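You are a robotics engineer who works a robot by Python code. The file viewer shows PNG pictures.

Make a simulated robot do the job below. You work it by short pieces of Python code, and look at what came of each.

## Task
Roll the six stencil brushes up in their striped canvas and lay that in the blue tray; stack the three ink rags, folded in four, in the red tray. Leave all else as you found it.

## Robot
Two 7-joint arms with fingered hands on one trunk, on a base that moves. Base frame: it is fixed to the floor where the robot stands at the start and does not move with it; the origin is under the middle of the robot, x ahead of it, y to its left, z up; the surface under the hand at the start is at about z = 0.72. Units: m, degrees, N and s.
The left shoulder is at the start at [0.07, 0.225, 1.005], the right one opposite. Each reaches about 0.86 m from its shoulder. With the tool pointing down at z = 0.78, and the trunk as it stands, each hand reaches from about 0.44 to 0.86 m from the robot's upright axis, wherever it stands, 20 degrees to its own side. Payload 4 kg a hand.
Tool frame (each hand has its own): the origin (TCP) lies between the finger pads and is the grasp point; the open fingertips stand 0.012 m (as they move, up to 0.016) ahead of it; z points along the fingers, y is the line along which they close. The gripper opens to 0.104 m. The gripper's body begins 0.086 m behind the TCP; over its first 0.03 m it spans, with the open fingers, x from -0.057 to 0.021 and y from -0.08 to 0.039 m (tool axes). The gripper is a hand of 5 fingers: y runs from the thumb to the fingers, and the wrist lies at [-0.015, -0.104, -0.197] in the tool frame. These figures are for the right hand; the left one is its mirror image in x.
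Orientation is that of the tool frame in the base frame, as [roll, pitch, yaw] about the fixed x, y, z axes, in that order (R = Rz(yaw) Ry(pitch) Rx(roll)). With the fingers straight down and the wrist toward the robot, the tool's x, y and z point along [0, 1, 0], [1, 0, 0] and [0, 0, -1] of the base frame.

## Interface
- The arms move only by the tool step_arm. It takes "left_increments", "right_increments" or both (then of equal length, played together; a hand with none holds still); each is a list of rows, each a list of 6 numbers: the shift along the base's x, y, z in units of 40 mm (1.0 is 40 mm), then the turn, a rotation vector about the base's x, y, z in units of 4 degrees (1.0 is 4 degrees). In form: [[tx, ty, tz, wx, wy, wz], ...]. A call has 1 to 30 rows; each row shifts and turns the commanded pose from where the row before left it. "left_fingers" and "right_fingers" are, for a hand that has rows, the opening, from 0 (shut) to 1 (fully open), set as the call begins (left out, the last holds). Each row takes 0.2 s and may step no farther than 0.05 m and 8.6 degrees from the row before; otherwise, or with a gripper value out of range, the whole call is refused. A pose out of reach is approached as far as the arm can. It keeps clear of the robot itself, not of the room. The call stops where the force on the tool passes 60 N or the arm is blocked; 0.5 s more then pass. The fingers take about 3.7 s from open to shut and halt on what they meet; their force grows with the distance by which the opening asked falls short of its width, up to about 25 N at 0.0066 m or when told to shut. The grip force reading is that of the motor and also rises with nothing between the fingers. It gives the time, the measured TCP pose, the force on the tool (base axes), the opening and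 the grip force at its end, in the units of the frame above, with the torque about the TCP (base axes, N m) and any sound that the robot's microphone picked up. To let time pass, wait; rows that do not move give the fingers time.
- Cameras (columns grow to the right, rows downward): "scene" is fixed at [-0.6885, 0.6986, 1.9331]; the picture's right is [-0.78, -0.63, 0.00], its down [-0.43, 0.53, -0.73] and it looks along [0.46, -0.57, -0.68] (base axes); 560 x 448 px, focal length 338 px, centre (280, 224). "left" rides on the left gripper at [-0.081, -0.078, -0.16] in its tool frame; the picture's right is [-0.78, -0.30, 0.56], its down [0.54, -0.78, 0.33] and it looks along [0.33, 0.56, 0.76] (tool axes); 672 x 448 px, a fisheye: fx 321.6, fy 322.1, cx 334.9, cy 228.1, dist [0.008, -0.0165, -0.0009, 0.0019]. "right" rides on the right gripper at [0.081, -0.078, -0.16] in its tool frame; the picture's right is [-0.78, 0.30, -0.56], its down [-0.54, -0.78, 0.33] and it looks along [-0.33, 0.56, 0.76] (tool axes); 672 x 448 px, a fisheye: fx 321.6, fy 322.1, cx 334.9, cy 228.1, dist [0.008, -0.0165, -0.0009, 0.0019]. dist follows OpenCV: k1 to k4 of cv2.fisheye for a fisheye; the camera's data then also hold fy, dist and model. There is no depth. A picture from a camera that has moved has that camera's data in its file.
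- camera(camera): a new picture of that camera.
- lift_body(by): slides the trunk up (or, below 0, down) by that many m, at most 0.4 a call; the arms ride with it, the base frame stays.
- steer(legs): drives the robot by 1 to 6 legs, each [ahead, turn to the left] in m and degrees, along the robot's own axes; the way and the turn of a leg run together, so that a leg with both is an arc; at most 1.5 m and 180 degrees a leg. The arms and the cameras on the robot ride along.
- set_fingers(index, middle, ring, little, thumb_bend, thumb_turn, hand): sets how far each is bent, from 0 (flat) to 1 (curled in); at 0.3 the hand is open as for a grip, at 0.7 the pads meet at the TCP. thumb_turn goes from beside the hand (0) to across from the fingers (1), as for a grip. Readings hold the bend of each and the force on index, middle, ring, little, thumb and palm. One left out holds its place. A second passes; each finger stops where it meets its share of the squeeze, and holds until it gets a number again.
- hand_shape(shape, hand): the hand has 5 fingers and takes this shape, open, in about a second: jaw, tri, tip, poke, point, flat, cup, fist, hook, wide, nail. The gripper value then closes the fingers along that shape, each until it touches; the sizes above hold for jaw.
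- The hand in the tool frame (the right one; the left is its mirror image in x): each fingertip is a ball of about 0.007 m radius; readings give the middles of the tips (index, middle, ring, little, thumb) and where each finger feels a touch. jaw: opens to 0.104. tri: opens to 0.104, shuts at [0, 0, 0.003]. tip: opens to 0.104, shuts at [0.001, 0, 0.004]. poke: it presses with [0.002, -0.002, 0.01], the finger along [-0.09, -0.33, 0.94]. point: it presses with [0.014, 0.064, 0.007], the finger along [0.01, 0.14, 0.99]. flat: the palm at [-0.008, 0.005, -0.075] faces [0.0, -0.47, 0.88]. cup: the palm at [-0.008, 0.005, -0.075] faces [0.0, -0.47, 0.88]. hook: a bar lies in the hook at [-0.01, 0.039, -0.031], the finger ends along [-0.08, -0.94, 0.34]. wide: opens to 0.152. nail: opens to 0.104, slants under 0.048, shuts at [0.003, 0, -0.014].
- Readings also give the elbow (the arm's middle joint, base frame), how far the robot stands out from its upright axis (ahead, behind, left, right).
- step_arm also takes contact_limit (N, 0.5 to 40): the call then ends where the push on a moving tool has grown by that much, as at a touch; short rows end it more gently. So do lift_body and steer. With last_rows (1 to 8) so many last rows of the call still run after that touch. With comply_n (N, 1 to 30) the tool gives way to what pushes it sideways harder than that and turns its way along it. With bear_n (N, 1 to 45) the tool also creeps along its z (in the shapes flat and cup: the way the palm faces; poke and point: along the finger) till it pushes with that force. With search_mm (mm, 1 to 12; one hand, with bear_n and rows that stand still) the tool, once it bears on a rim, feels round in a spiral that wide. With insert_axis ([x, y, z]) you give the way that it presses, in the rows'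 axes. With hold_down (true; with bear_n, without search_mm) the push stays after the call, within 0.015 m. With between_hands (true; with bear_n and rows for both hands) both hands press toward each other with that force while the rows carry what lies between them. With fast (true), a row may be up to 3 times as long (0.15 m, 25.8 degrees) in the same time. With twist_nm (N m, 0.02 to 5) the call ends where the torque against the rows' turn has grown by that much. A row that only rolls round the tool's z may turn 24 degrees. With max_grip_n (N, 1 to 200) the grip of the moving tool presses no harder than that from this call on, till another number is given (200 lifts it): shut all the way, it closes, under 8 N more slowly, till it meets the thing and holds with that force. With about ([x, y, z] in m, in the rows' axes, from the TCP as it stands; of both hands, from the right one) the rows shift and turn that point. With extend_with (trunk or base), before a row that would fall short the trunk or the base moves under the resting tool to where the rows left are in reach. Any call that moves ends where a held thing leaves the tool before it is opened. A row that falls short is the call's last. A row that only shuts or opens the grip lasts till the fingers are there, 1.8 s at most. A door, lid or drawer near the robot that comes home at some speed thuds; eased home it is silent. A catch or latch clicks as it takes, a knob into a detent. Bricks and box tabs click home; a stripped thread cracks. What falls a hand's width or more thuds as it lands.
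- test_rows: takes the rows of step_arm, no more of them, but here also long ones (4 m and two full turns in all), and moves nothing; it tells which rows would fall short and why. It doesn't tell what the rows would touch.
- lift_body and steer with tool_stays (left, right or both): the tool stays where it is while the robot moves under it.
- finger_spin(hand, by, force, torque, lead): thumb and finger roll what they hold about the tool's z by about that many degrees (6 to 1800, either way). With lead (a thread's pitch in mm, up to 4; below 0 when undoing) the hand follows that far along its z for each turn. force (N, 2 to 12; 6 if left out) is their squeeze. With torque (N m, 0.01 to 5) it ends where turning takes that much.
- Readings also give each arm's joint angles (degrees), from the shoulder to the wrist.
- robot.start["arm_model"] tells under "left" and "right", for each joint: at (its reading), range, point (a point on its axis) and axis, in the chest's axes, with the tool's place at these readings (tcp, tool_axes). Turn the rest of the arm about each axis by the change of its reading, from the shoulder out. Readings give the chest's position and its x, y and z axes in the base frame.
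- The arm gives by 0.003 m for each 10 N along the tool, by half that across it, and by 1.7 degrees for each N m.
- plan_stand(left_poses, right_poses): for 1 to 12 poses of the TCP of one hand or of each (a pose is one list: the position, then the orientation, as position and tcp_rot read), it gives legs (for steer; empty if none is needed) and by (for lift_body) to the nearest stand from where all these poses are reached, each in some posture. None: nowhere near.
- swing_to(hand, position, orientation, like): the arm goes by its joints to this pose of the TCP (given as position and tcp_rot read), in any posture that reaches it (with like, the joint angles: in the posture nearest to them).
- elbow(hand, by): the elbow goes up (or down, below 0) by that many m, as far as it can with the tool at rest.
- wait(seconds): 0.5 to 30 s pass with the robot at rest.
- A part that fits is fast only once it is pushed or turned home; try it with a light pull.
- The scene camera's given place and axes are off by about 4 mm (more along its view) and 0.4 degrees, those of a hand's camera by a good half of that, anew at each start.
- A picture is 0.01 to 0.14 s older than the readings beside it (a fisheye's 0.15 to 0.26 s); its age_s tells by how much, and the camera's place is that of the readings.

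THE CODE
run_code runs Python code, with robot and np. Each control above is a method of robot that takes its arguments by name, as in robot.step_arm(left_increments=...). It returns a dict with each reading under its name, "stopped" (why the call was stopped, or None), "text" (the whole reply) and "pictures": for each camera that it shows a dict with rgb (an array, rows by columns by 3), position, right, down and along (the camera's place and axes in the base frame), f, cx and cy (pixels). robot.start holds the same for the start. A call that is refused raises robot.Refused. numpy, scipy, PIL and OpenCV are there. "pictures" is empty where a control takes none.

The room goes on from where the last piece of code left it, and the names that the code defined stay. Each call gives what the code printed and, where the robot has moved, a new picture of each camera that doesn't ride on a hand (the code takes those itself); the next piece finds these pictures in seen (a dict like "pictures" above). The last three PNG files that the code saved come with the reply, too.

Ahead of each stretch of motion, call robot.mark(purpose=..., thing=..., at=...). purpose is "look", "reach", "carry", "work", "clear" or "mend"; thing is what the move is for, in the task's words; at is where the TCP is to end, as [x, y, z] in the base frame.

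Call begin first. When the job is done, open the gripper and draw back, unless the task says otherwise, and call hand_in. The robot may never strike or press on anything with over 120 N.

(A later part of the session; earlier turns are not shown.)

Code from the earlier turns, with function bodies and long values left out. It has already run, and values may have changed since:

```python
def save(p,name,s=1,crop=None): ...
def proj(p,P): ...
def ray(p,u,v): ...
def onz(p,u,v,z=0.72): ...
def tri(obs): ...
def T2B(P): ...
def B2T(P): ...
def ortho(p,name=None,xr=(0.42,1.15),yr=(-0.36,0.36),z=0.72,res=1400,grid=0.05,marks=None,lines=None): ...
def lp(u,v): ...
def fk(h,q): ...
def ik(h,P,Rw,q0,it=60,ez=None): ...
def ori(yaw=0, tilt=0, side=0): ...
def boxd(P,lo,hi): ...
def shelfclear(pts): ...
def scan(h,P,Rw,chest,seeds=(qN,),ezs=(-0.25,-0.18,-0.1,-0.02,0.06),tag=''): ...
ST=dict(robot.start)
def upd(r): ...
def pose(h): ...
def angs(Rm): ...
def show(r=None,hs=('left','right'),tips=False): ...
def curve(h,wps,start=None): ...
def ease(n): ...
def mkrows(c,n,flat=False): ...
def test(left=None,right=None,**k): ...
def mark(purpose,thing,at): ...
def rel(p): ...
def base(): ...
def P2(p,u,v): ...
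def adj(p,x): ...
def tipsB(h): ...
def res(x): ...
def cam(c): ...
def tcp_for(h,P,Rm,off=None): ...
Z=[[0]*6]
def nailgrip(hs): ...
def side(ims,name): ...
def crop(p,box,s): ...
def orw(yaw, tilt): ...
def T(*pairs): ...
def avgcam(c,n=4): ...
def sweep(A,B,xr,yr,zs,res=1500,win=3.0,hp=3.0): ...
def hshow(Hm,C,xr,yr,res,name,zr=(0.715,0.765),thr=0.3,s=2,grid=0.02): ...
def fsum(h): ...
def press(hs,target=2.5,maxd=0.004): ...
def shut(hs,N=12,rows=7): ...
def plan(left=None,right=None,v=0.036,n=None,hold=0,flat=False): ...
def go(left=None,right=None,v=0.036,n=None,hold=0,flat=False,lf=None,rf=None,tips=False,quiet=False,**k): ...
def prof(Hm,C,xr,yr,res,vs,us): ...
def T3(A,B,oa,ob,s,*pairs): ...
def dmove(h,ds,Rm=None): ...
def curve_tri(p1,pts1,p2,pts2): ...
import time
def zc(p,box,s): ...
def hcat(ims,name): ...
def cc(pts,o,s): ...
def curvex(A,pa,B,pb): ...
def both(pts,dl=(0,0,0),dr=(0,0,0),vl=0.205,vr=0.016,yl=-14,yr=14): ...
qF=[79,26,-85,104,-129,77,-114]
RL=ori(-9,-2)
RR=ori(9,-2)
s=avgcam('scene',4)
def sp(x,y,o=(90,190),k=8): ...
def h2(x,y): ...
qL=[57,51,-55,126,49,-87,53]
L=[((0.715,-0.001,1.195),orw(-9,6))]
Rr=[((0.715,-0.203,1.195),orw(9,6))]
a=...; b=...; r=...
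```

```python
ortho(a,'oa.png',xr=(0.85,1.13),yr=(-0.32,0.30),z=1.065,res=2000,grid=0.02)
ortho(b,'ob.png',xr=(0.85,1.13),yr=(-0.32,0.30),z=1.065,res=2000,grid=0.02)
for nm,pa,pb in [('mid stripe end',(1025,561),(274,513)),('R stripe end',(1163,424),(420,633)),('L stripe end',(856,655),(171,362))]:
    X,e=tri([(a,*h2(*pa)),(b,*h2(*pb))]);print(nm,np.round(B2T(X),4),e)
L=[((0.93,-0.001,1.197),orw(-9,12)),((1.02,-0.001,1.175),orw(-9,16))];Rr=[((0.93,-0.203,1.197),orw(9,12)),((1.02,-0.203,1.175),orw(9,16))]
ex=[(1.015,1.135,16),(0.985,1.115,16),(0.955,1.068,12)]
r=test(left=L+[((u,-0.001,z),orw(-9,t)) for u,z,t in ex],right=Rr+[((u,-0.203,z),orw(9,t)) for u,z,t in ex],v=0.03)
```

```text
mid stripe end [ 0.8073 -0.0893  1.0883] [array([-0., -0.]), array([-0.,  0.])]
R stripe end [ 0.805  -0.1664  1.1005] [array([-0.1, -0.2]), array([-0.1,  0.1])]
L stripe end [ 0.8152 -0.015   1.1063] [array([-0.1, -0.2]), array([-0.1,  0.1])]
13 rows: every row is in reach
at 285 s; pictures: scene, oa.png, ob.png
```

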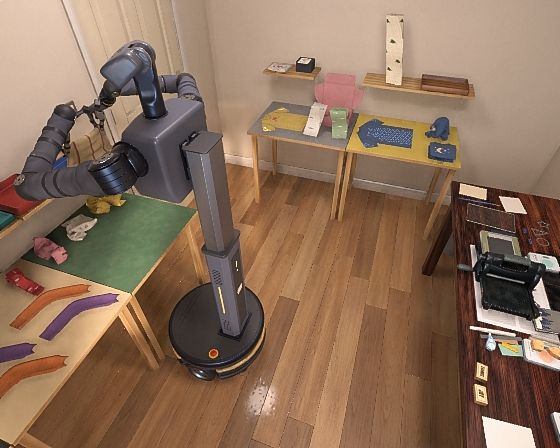

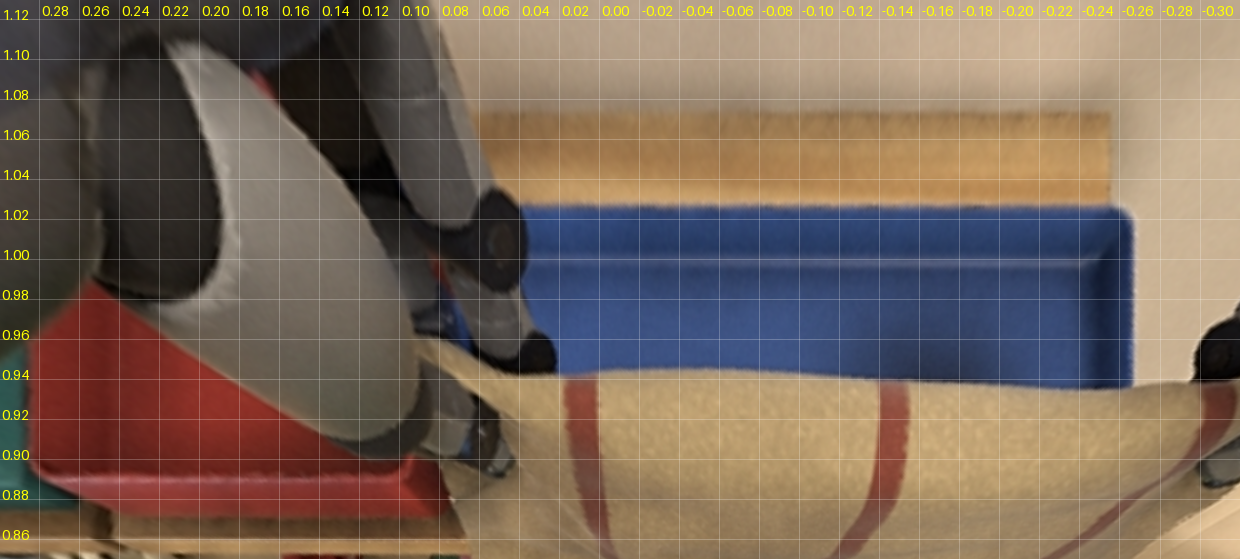

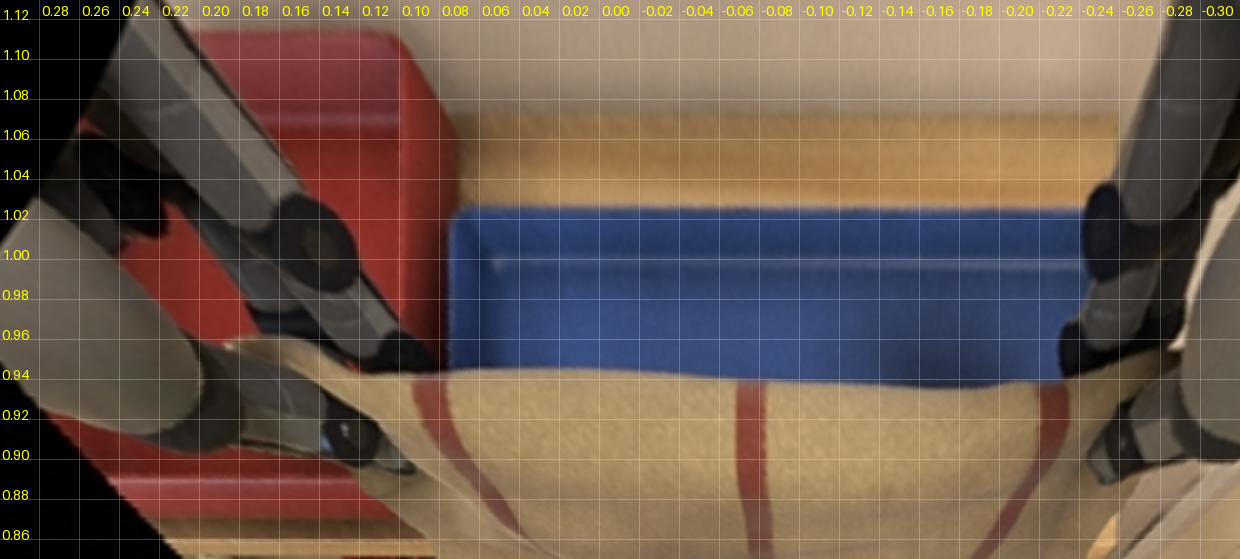

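```python
zc(s,(0,130,125,220),10).save('s.png')
hcat([zc(a,(460,55,540,135),8),zc(b,(130,25,220,105),8)],'c.png')
```

```text
at 285 s; pictures: s.png, c.png
```

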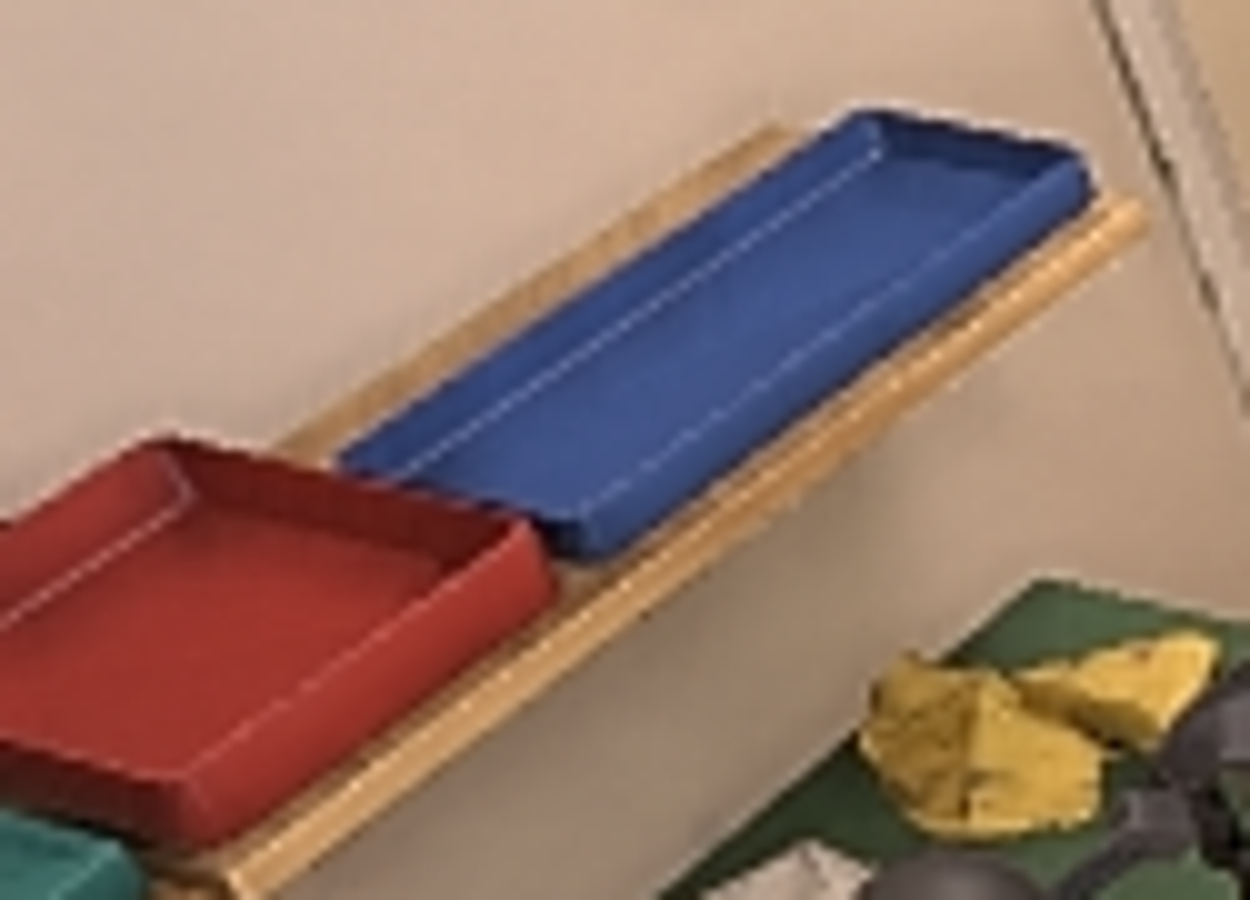

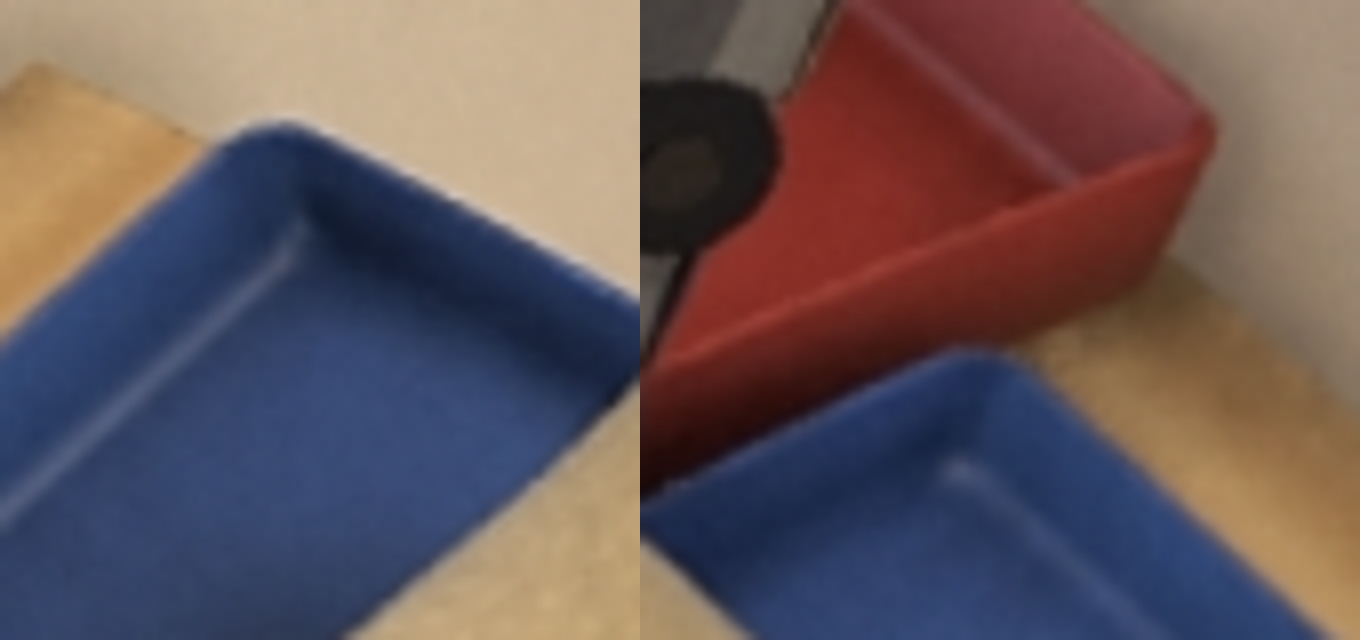

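```python
S=lambda x,y: sp(x,y,(0,130),10)
A_=lambda x,y: sp(x,y,(460,55),8)
B_=lambda x,y: sp(x-640,y,(130,25),8)
for nm,obs in [('blue rim FR',[(a,*A_(283,120)),(s,*S(862,108))]),('blue floor FR',[(a,*A_(300,240)),(s,*S(880,155))]),('shelf FR',[(a,*A_(35,62)),(s,*S(775,122))]),
               ('blue rim FL',[(b,*B_(975,345)),(s,*S(335,462))]),('red rim FR',[(b,*B_(1215,120)),(s,*S(160,435))])]:
    X,e=tri(obs);print(nm,np.round(B2T(X),4),e)
for nm,p in [('blue NR',(1082,152)),('blue NL',(582,522))]: print(nm,np.round(B2T(onz(s,*S(*p),1.065)),4))
for nm,p in [('red NR',(525,512)),('red NL',(185,782))]: print(nm,np.round(B2T(onz(s,*S(*p),1.08)),4))
```

```text
blue rim FR [ 1.0055 -0.2485  1.0857] [array([-4.8, -0.2]), array([ 1.4, -0. ])]
blue floor FR [ 1.0082 -0.2472  1.0595] [array([-3.2, -0.1]), array([ 0.9, -0. ])]
shelf FR [ 1.0905 -0.2612  1.0548] [array([-2.3, -0.7]), array([0.8, 0.2])]
blue rim FL [1.0179 0.0701 1.0746] [array([ 1.6, -2.8]), array([1. , 0.6])]
red rim FR [1.0912 0.089  1.0852] [array([ 1.4, -2. ]), array([0.8, 0.6])]
blue NR [ 0.9091 -0.2735  1.065 ]
blue NL [0.9018 0.0596 1.065 ]
red NR [0.9082 0.0761 1.08  ]
red NL [0.8922 0.261  1.08  ]
at 285 s; pictures: none, as the robot has not moved
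```

```python
vL,vR=0.005,-0.197
def two(pts): return [((u,vL,z),orw(-9,t)) for u,z,t in pts],[((u,vR,z),orw(9,t)) for u,z,t in pts]
mark('carry','roll of brushes',(0.945,vR,1.066))
L,Rr=two([(0.93,1.197,12),(1.005,1.185,16),(1.022,1.158,16)])
go(left=L,right=Rr,v=0.026,hold=1,quiet=True)
L,Rr=two([(1.002,1.137,16),(0.978,1.120,16)])
go(left=L,right=Rr,v=0.012)
time.sleep(0.3)
b=avgcam('right',3);a=avgcam('left',3)
save(a,'l.png',2);save(b,'r.png',2)
s2=avgcam('scene',4);zc(s2,(20,100,145,210),8).save('s.png')
```

```text
left [0.9767 0.0048 1.1205] [-9.3 15.9  2.6] F [7.3, 1.0, -3.8] w 0.0 gf 14.5 [0.1, 0.0, 0.1, 0.1, 0.1, 0.1] q [ 69   8 -69  69  22 -65  53] elb [0.64 0.28 1.25]
right [ 0.9764 -0.197   1.1208] [ 9.5 15.8 -2.4] F [1.3, 1.1, -1.9] w 0.0 gf 13.6 [0.1, 0.0, 0.1, 0.0, 0.1, 0.0] q [  75   44  -80   83 -136   46 -137] elb [ 0.57 -0.4   1.3 ]
t 290.0
at 295 s; pictures: scene, l.png, r.png, s.png
```

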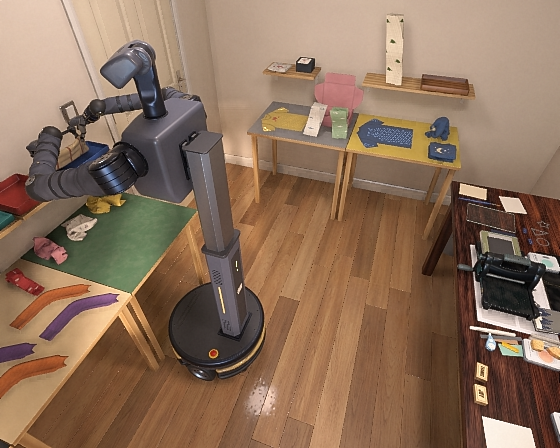

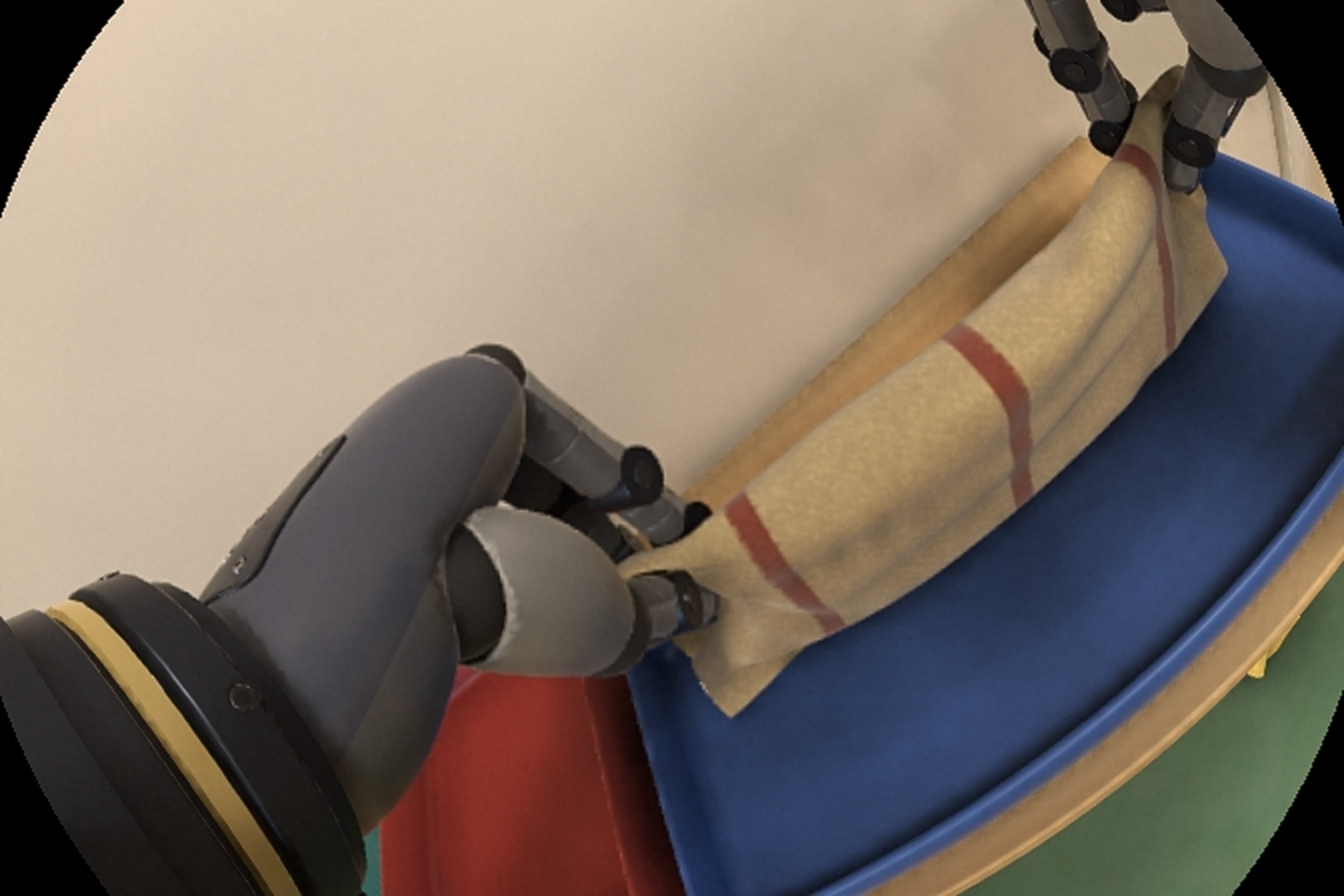

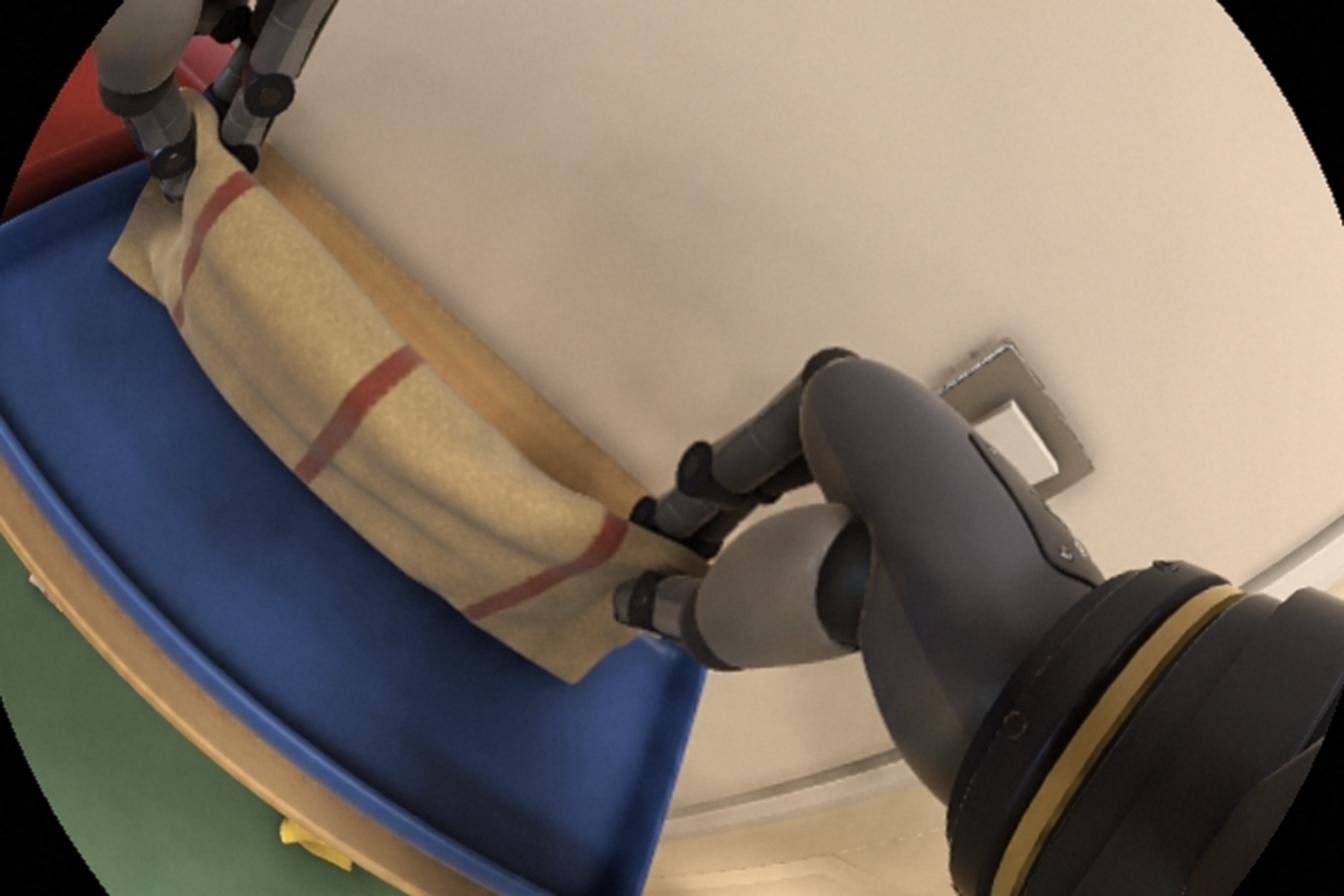

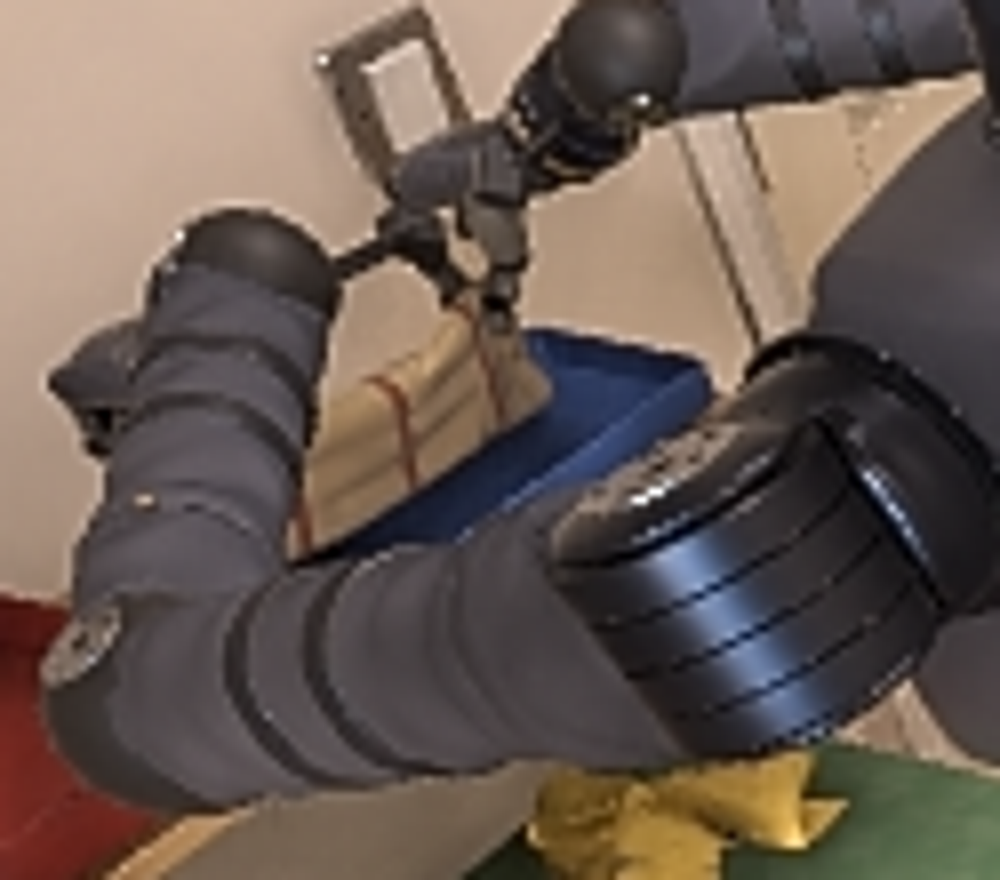

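```python
for nm,pa,pb in [('L corner',(731,716),(109,259)),('R corner',(1227,270),(572,683)),('mid low',(1022,506),(302,480))]:
    X,e=tri([(a,*h2(*pa)),(b,*h2(*pb))]);print(nm,np.round(B2T(X),4),e)
L,Rr=two([(0.958,1.110,16),(0.945,1.093,16)])
go(left=L,right=Rr,v=0.010)
time.sleep(0.3)
b=avgcam('right',3);a=avgcam('left',3)
save(a,'l.png',2);save(b,'r.png',2)
```

```text
L corner [0.9693 0.0405 1.0511] [array([0.1, 0.2]), array([ 0.1, -0.1])]
R corner [ 0.9649 -0.2115  1.0601] [array([-0.1, -0.1]), array([-0. ,  0.1])]
mid low [ 0.9609 -0.0897  1.0569] [array([-0.4, -0.4]), array([-0.3,  0.4])]
left [0.9449 0.005  1.0932] [-9.4 15.9  2.6] F [3.9, 3.7, -2.4] w 0.0 gf 14.4 [0.0, 0.0, 0.0, 0.0, 0.0, 0.1] q [ 65  10 -70  77  18 -68  57] elb [0.63 0.3  1.22]
right [ 0.9449 -0.1971  1.0931] [ 9.2 15.9 -2.8] F [1.3, -0.5, -0.9] w 0.0 gf 13.8 [0.0, 0.1, 0.0, 0.1, 0.0, 0.0] q [  71   47  -80   90 -143   47 -130] elb [ 0.55 -0.42  1.28]
t 297.1
at 300 s; pictures: scene, l.png, r.png
```

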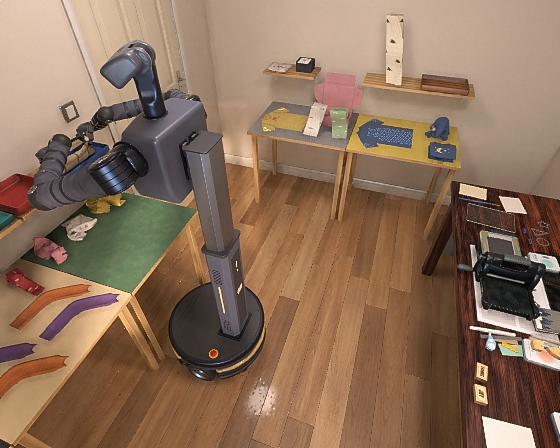

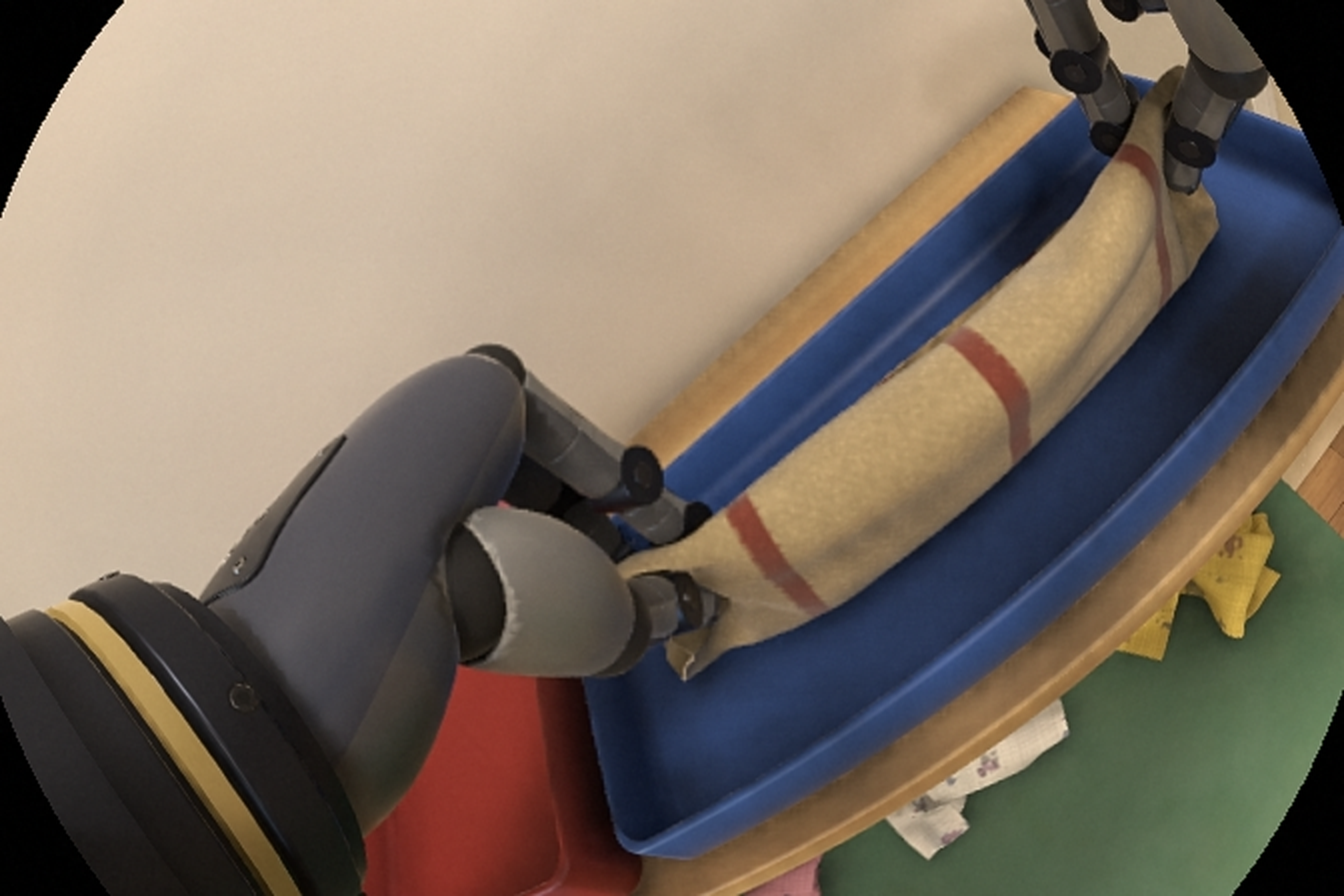

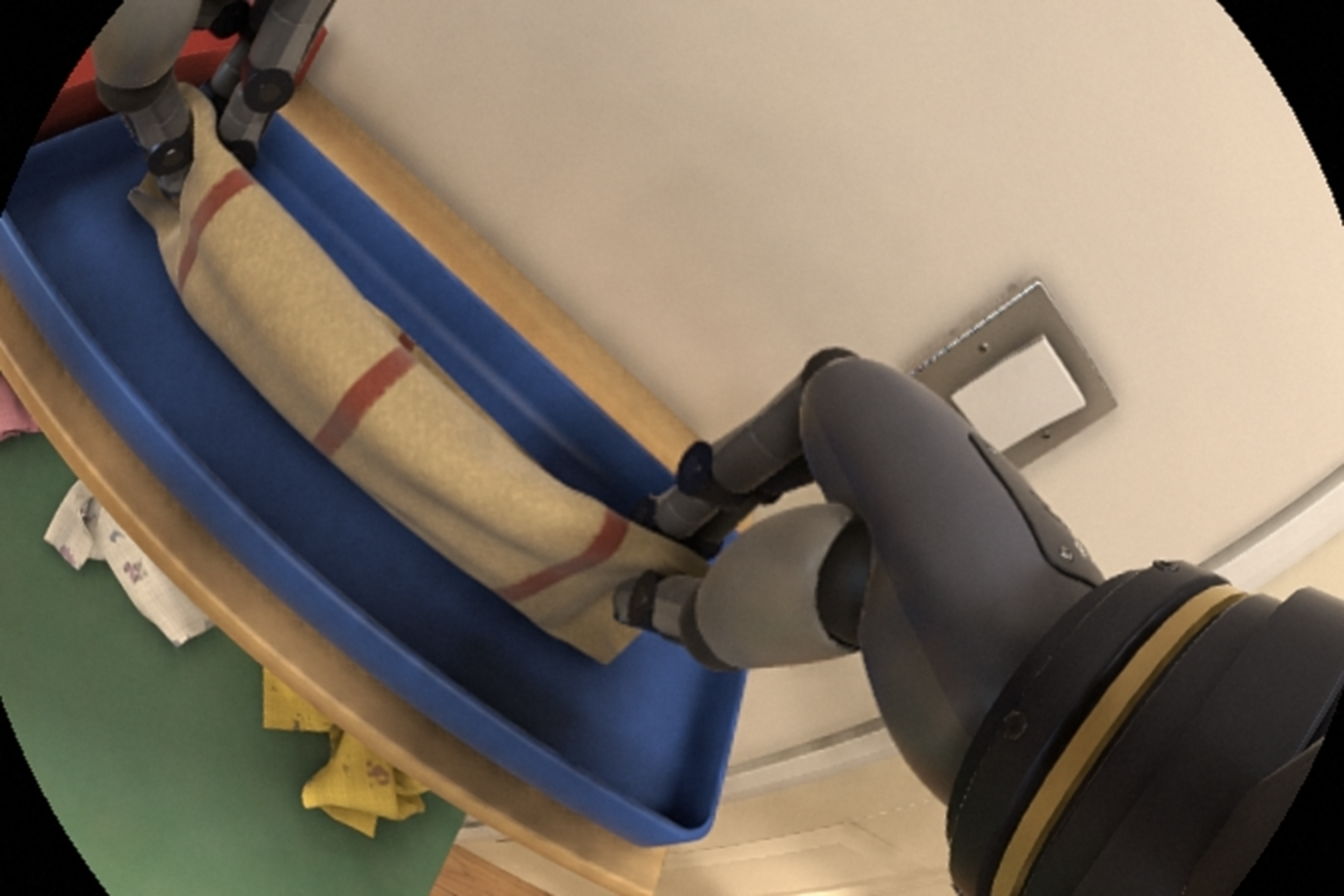

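```python
print(np.round(B2T(onz(b,*h2(404,337),1.051)),4),np.round(B2T(onz(b,*h2(366,300),1.051)),4))
mark('work','roll of brushes',(0.962,vR,1.072))
L,Rr=two([(0.943,1.078,14),(0.952,1.074,2),(0.963,1.072,-10)])
r=test(left=L,right=Rr,v=0.02)
if 'every row is in reach' in r['text']:
    go(left=L,right=Rr,v=0.02,hold=1)
    time.sleep(0.3)
    b=avgcam('right',3);a=avgcam('left',3)
    save(a,'l.png',2);save(b,'r.png',2)
    ortho(b,'ob.png',xr=(0.87,1.05),yr=(-0.29,0.09),z=1.06,res=3300,grid=0.02)
```

```text
[ 0.9951 -0.0804  1.051 ] [ 0.9958 -0.0583  1.051 ]
9 rows: every row is in reach
left [0.9633 0.0054 1.0721] [-9.2 -9.9 -1.5] F [2.7, 0.8, -5.2] w 0.0 gf 13.5 [0.1, 0.0, 0.1, 0.0, 0.1, 0.0] q [ 75  -4 -66  39  48 -69  33] elb [0.65 0.22 1.28]
right [ 0.9631 -0.1961  1.0724] [ 9.4 -9.8  1.4] F [0.9, 0.0, 0.4] w 0.0 gf 13.6 [0.0, 0.1, 0.0, 0.0, 0.0, 0.0] q [  79   31  -81   59 -107   61 -160] elb [ 0.61 -0.35  1.3 ]
t 302.9
at 306 s; pictures: scene, l.png, r.png, ob.png
```

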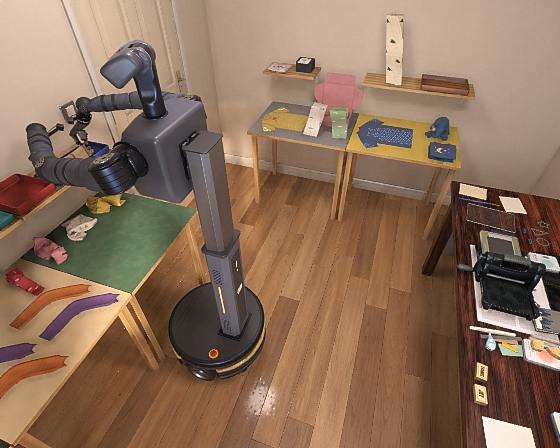

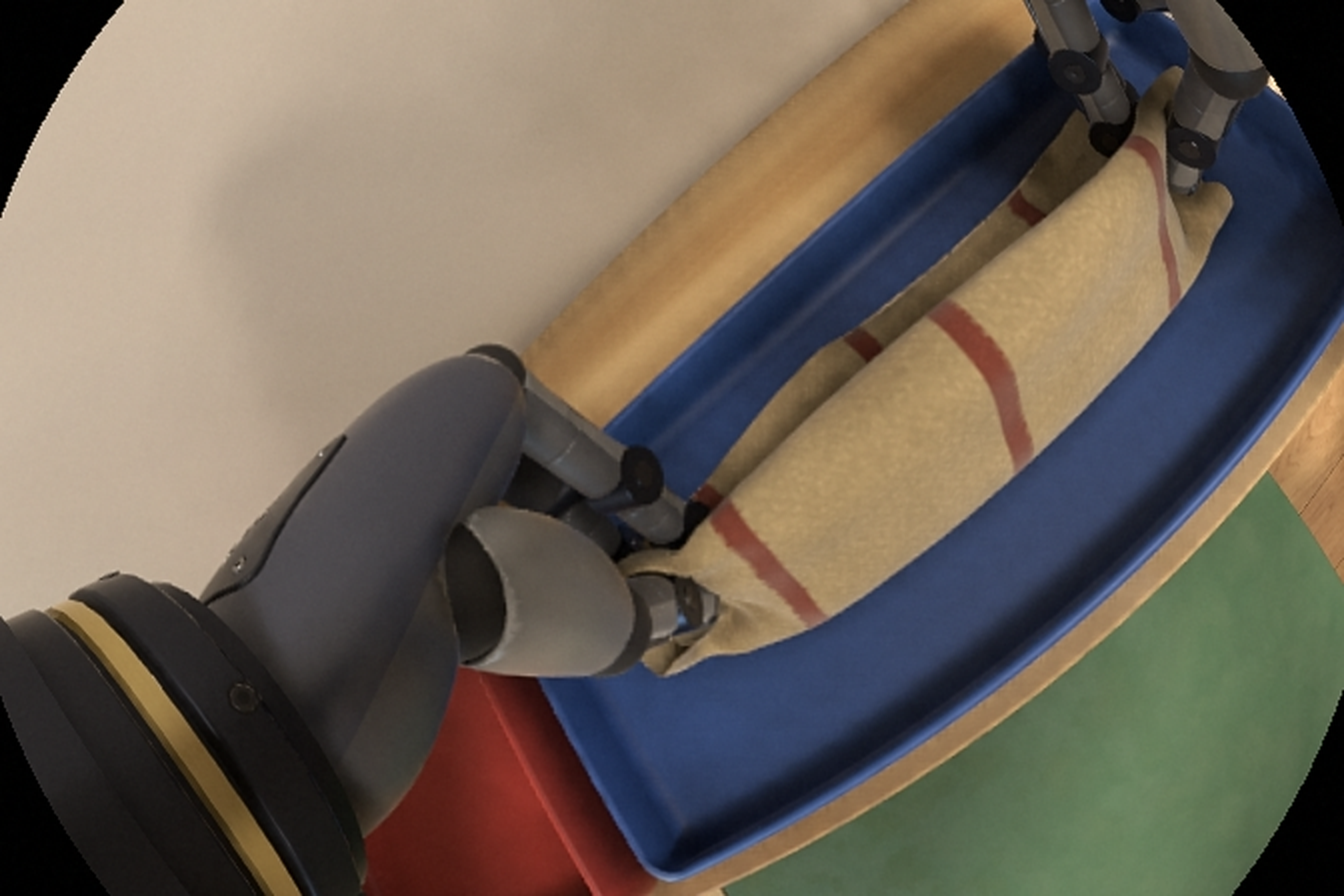

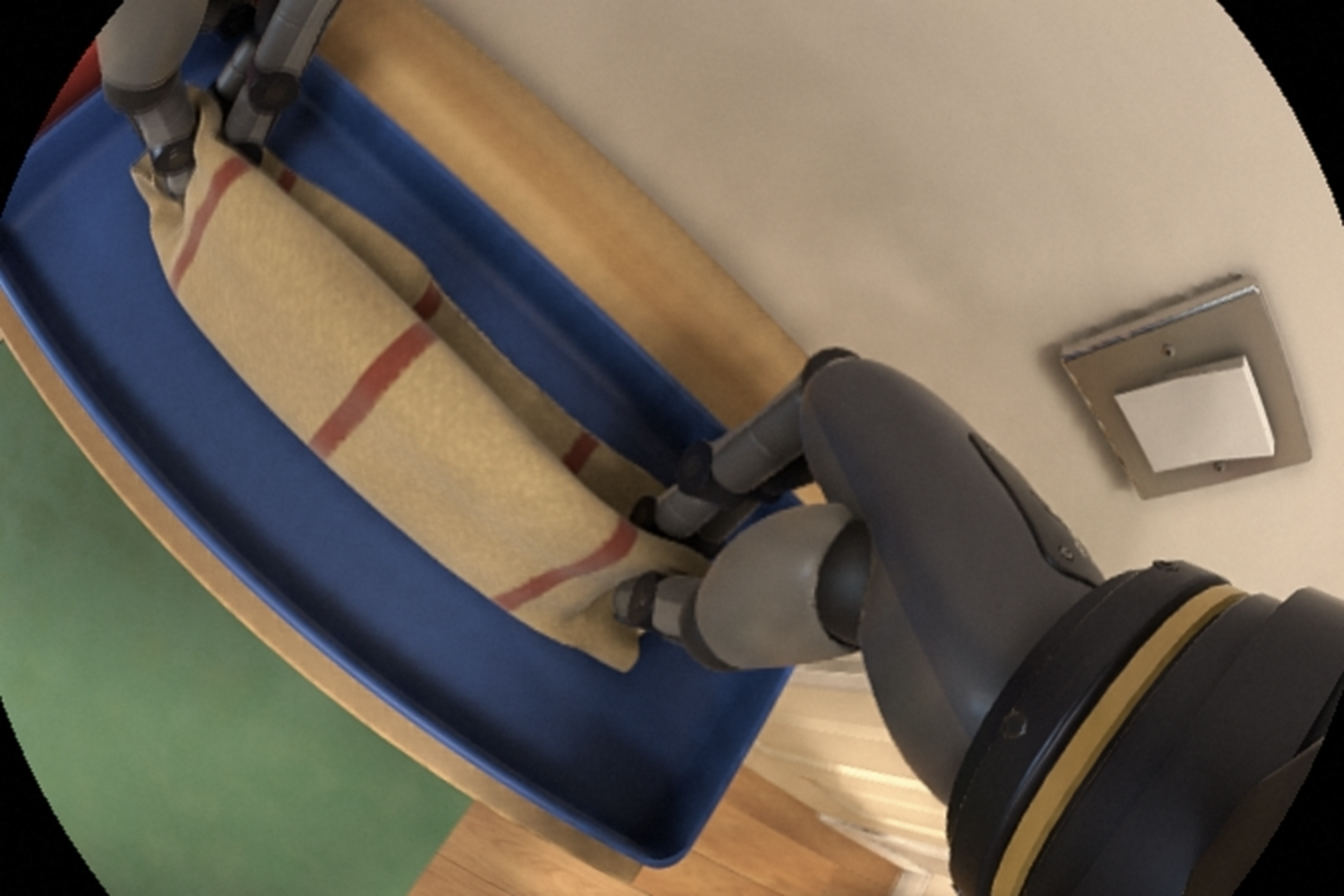

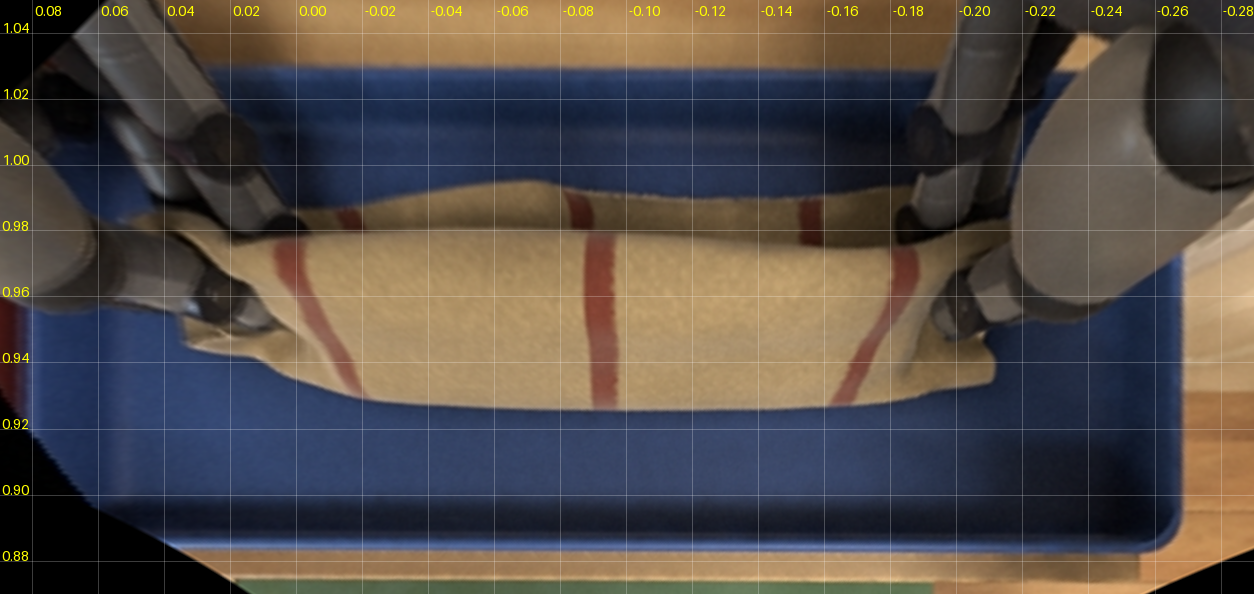

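```python
L,Rr=two([(0.976,1.072,-9)])
go(left=L,right=Rr,v=0.006,quiet=True)
mark('clear','roll of brushes',(0.93,vR,1.16))
r=robot.step_arm(left_increments=Z*3,right_increments=Z*3,left_fingers=0.3,right_fingers=0.3);upd(r)
L=[((0.972,vL+0.004,1.115),orw(-9,-6)),((0.935,vL+0.01,1.15),orw(-9,-2))];Rr=[((0.972,vR-0.004,1.115),orw(9,-6)),((0.935,vR-0.006,1.15),orw(9,-2))]
go(left=L,right=Rr,v=0.022)
time.sleep(1.0)
b=avgcam('right',4);a=avgcam('left',4)
save(a,'l.png',2);save(b,'r.png',2)
ortho(b,'ob.png',xr=(0.87,1.05),yr=(-0.29,0.09),z=1.06,res=3300,grid=0.02)
xr,yr=(0.90,1.03),(-0.25,0.06)
Hm,C=sweep(a,b,xr,yr,np.arange(1.04,1.11,0.001))
prof(Hm-0.33,C,xr,yr,1500,[0.02,-0.015,-0.09,-0.165,-0.21],np.arange(0.92,1.015,0.005))
```

```text
left [0.9355 0.0149 1.15  ] [-8.8 -1.9 -0.5] F [6.4, 2.6, -5.0] w 0.0321 gf 0.1 [0.1, 0.0, 0.0, 0.1, 0.1, 0.0] q [ 83  10 -78  67  53 -73  50] elb [0.66 0.29 1.32]
right [ 0.9358 -0.2022  1.1492] [ 8.8 -1.9  0.5] F [1.1, 0.5, -0.2] w 0.0312 gf 0.1 [0.1, 0.0, 0.1, 0.0, 0.1, 0.0] q [  84   42  -80   80 -112   63 -149] elb [ 0.58 -0.4   1.33]
t 313.2
u      920  925  930  935  940  945  950  955  960  965  970  975  980  985  990  995 1000 1005 1010
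0.020    0   28   21   18   16   11   13   19   27   36   38   39   34   47   24    6   -1   -9   -8
-0.015   28   24   18   12   18   24   30   54   42   39   34   60   59   53   44   36   58   19   11
-0.090   15    2   10   14   21   27   33   35   36   36   35   38   30   23   13   30   24   52   45
-0.165   21    5  -10  -10   14   23   30   35   38   38   13   24   19   15   11    9    4   52    5
-0.210   17   -6   -4  -10  -10    2    5   10   30   44   33   33   24   15    3    1   -1   -1    8
at 313 s; pictures: scene, l.png, r.png, ob.png
```

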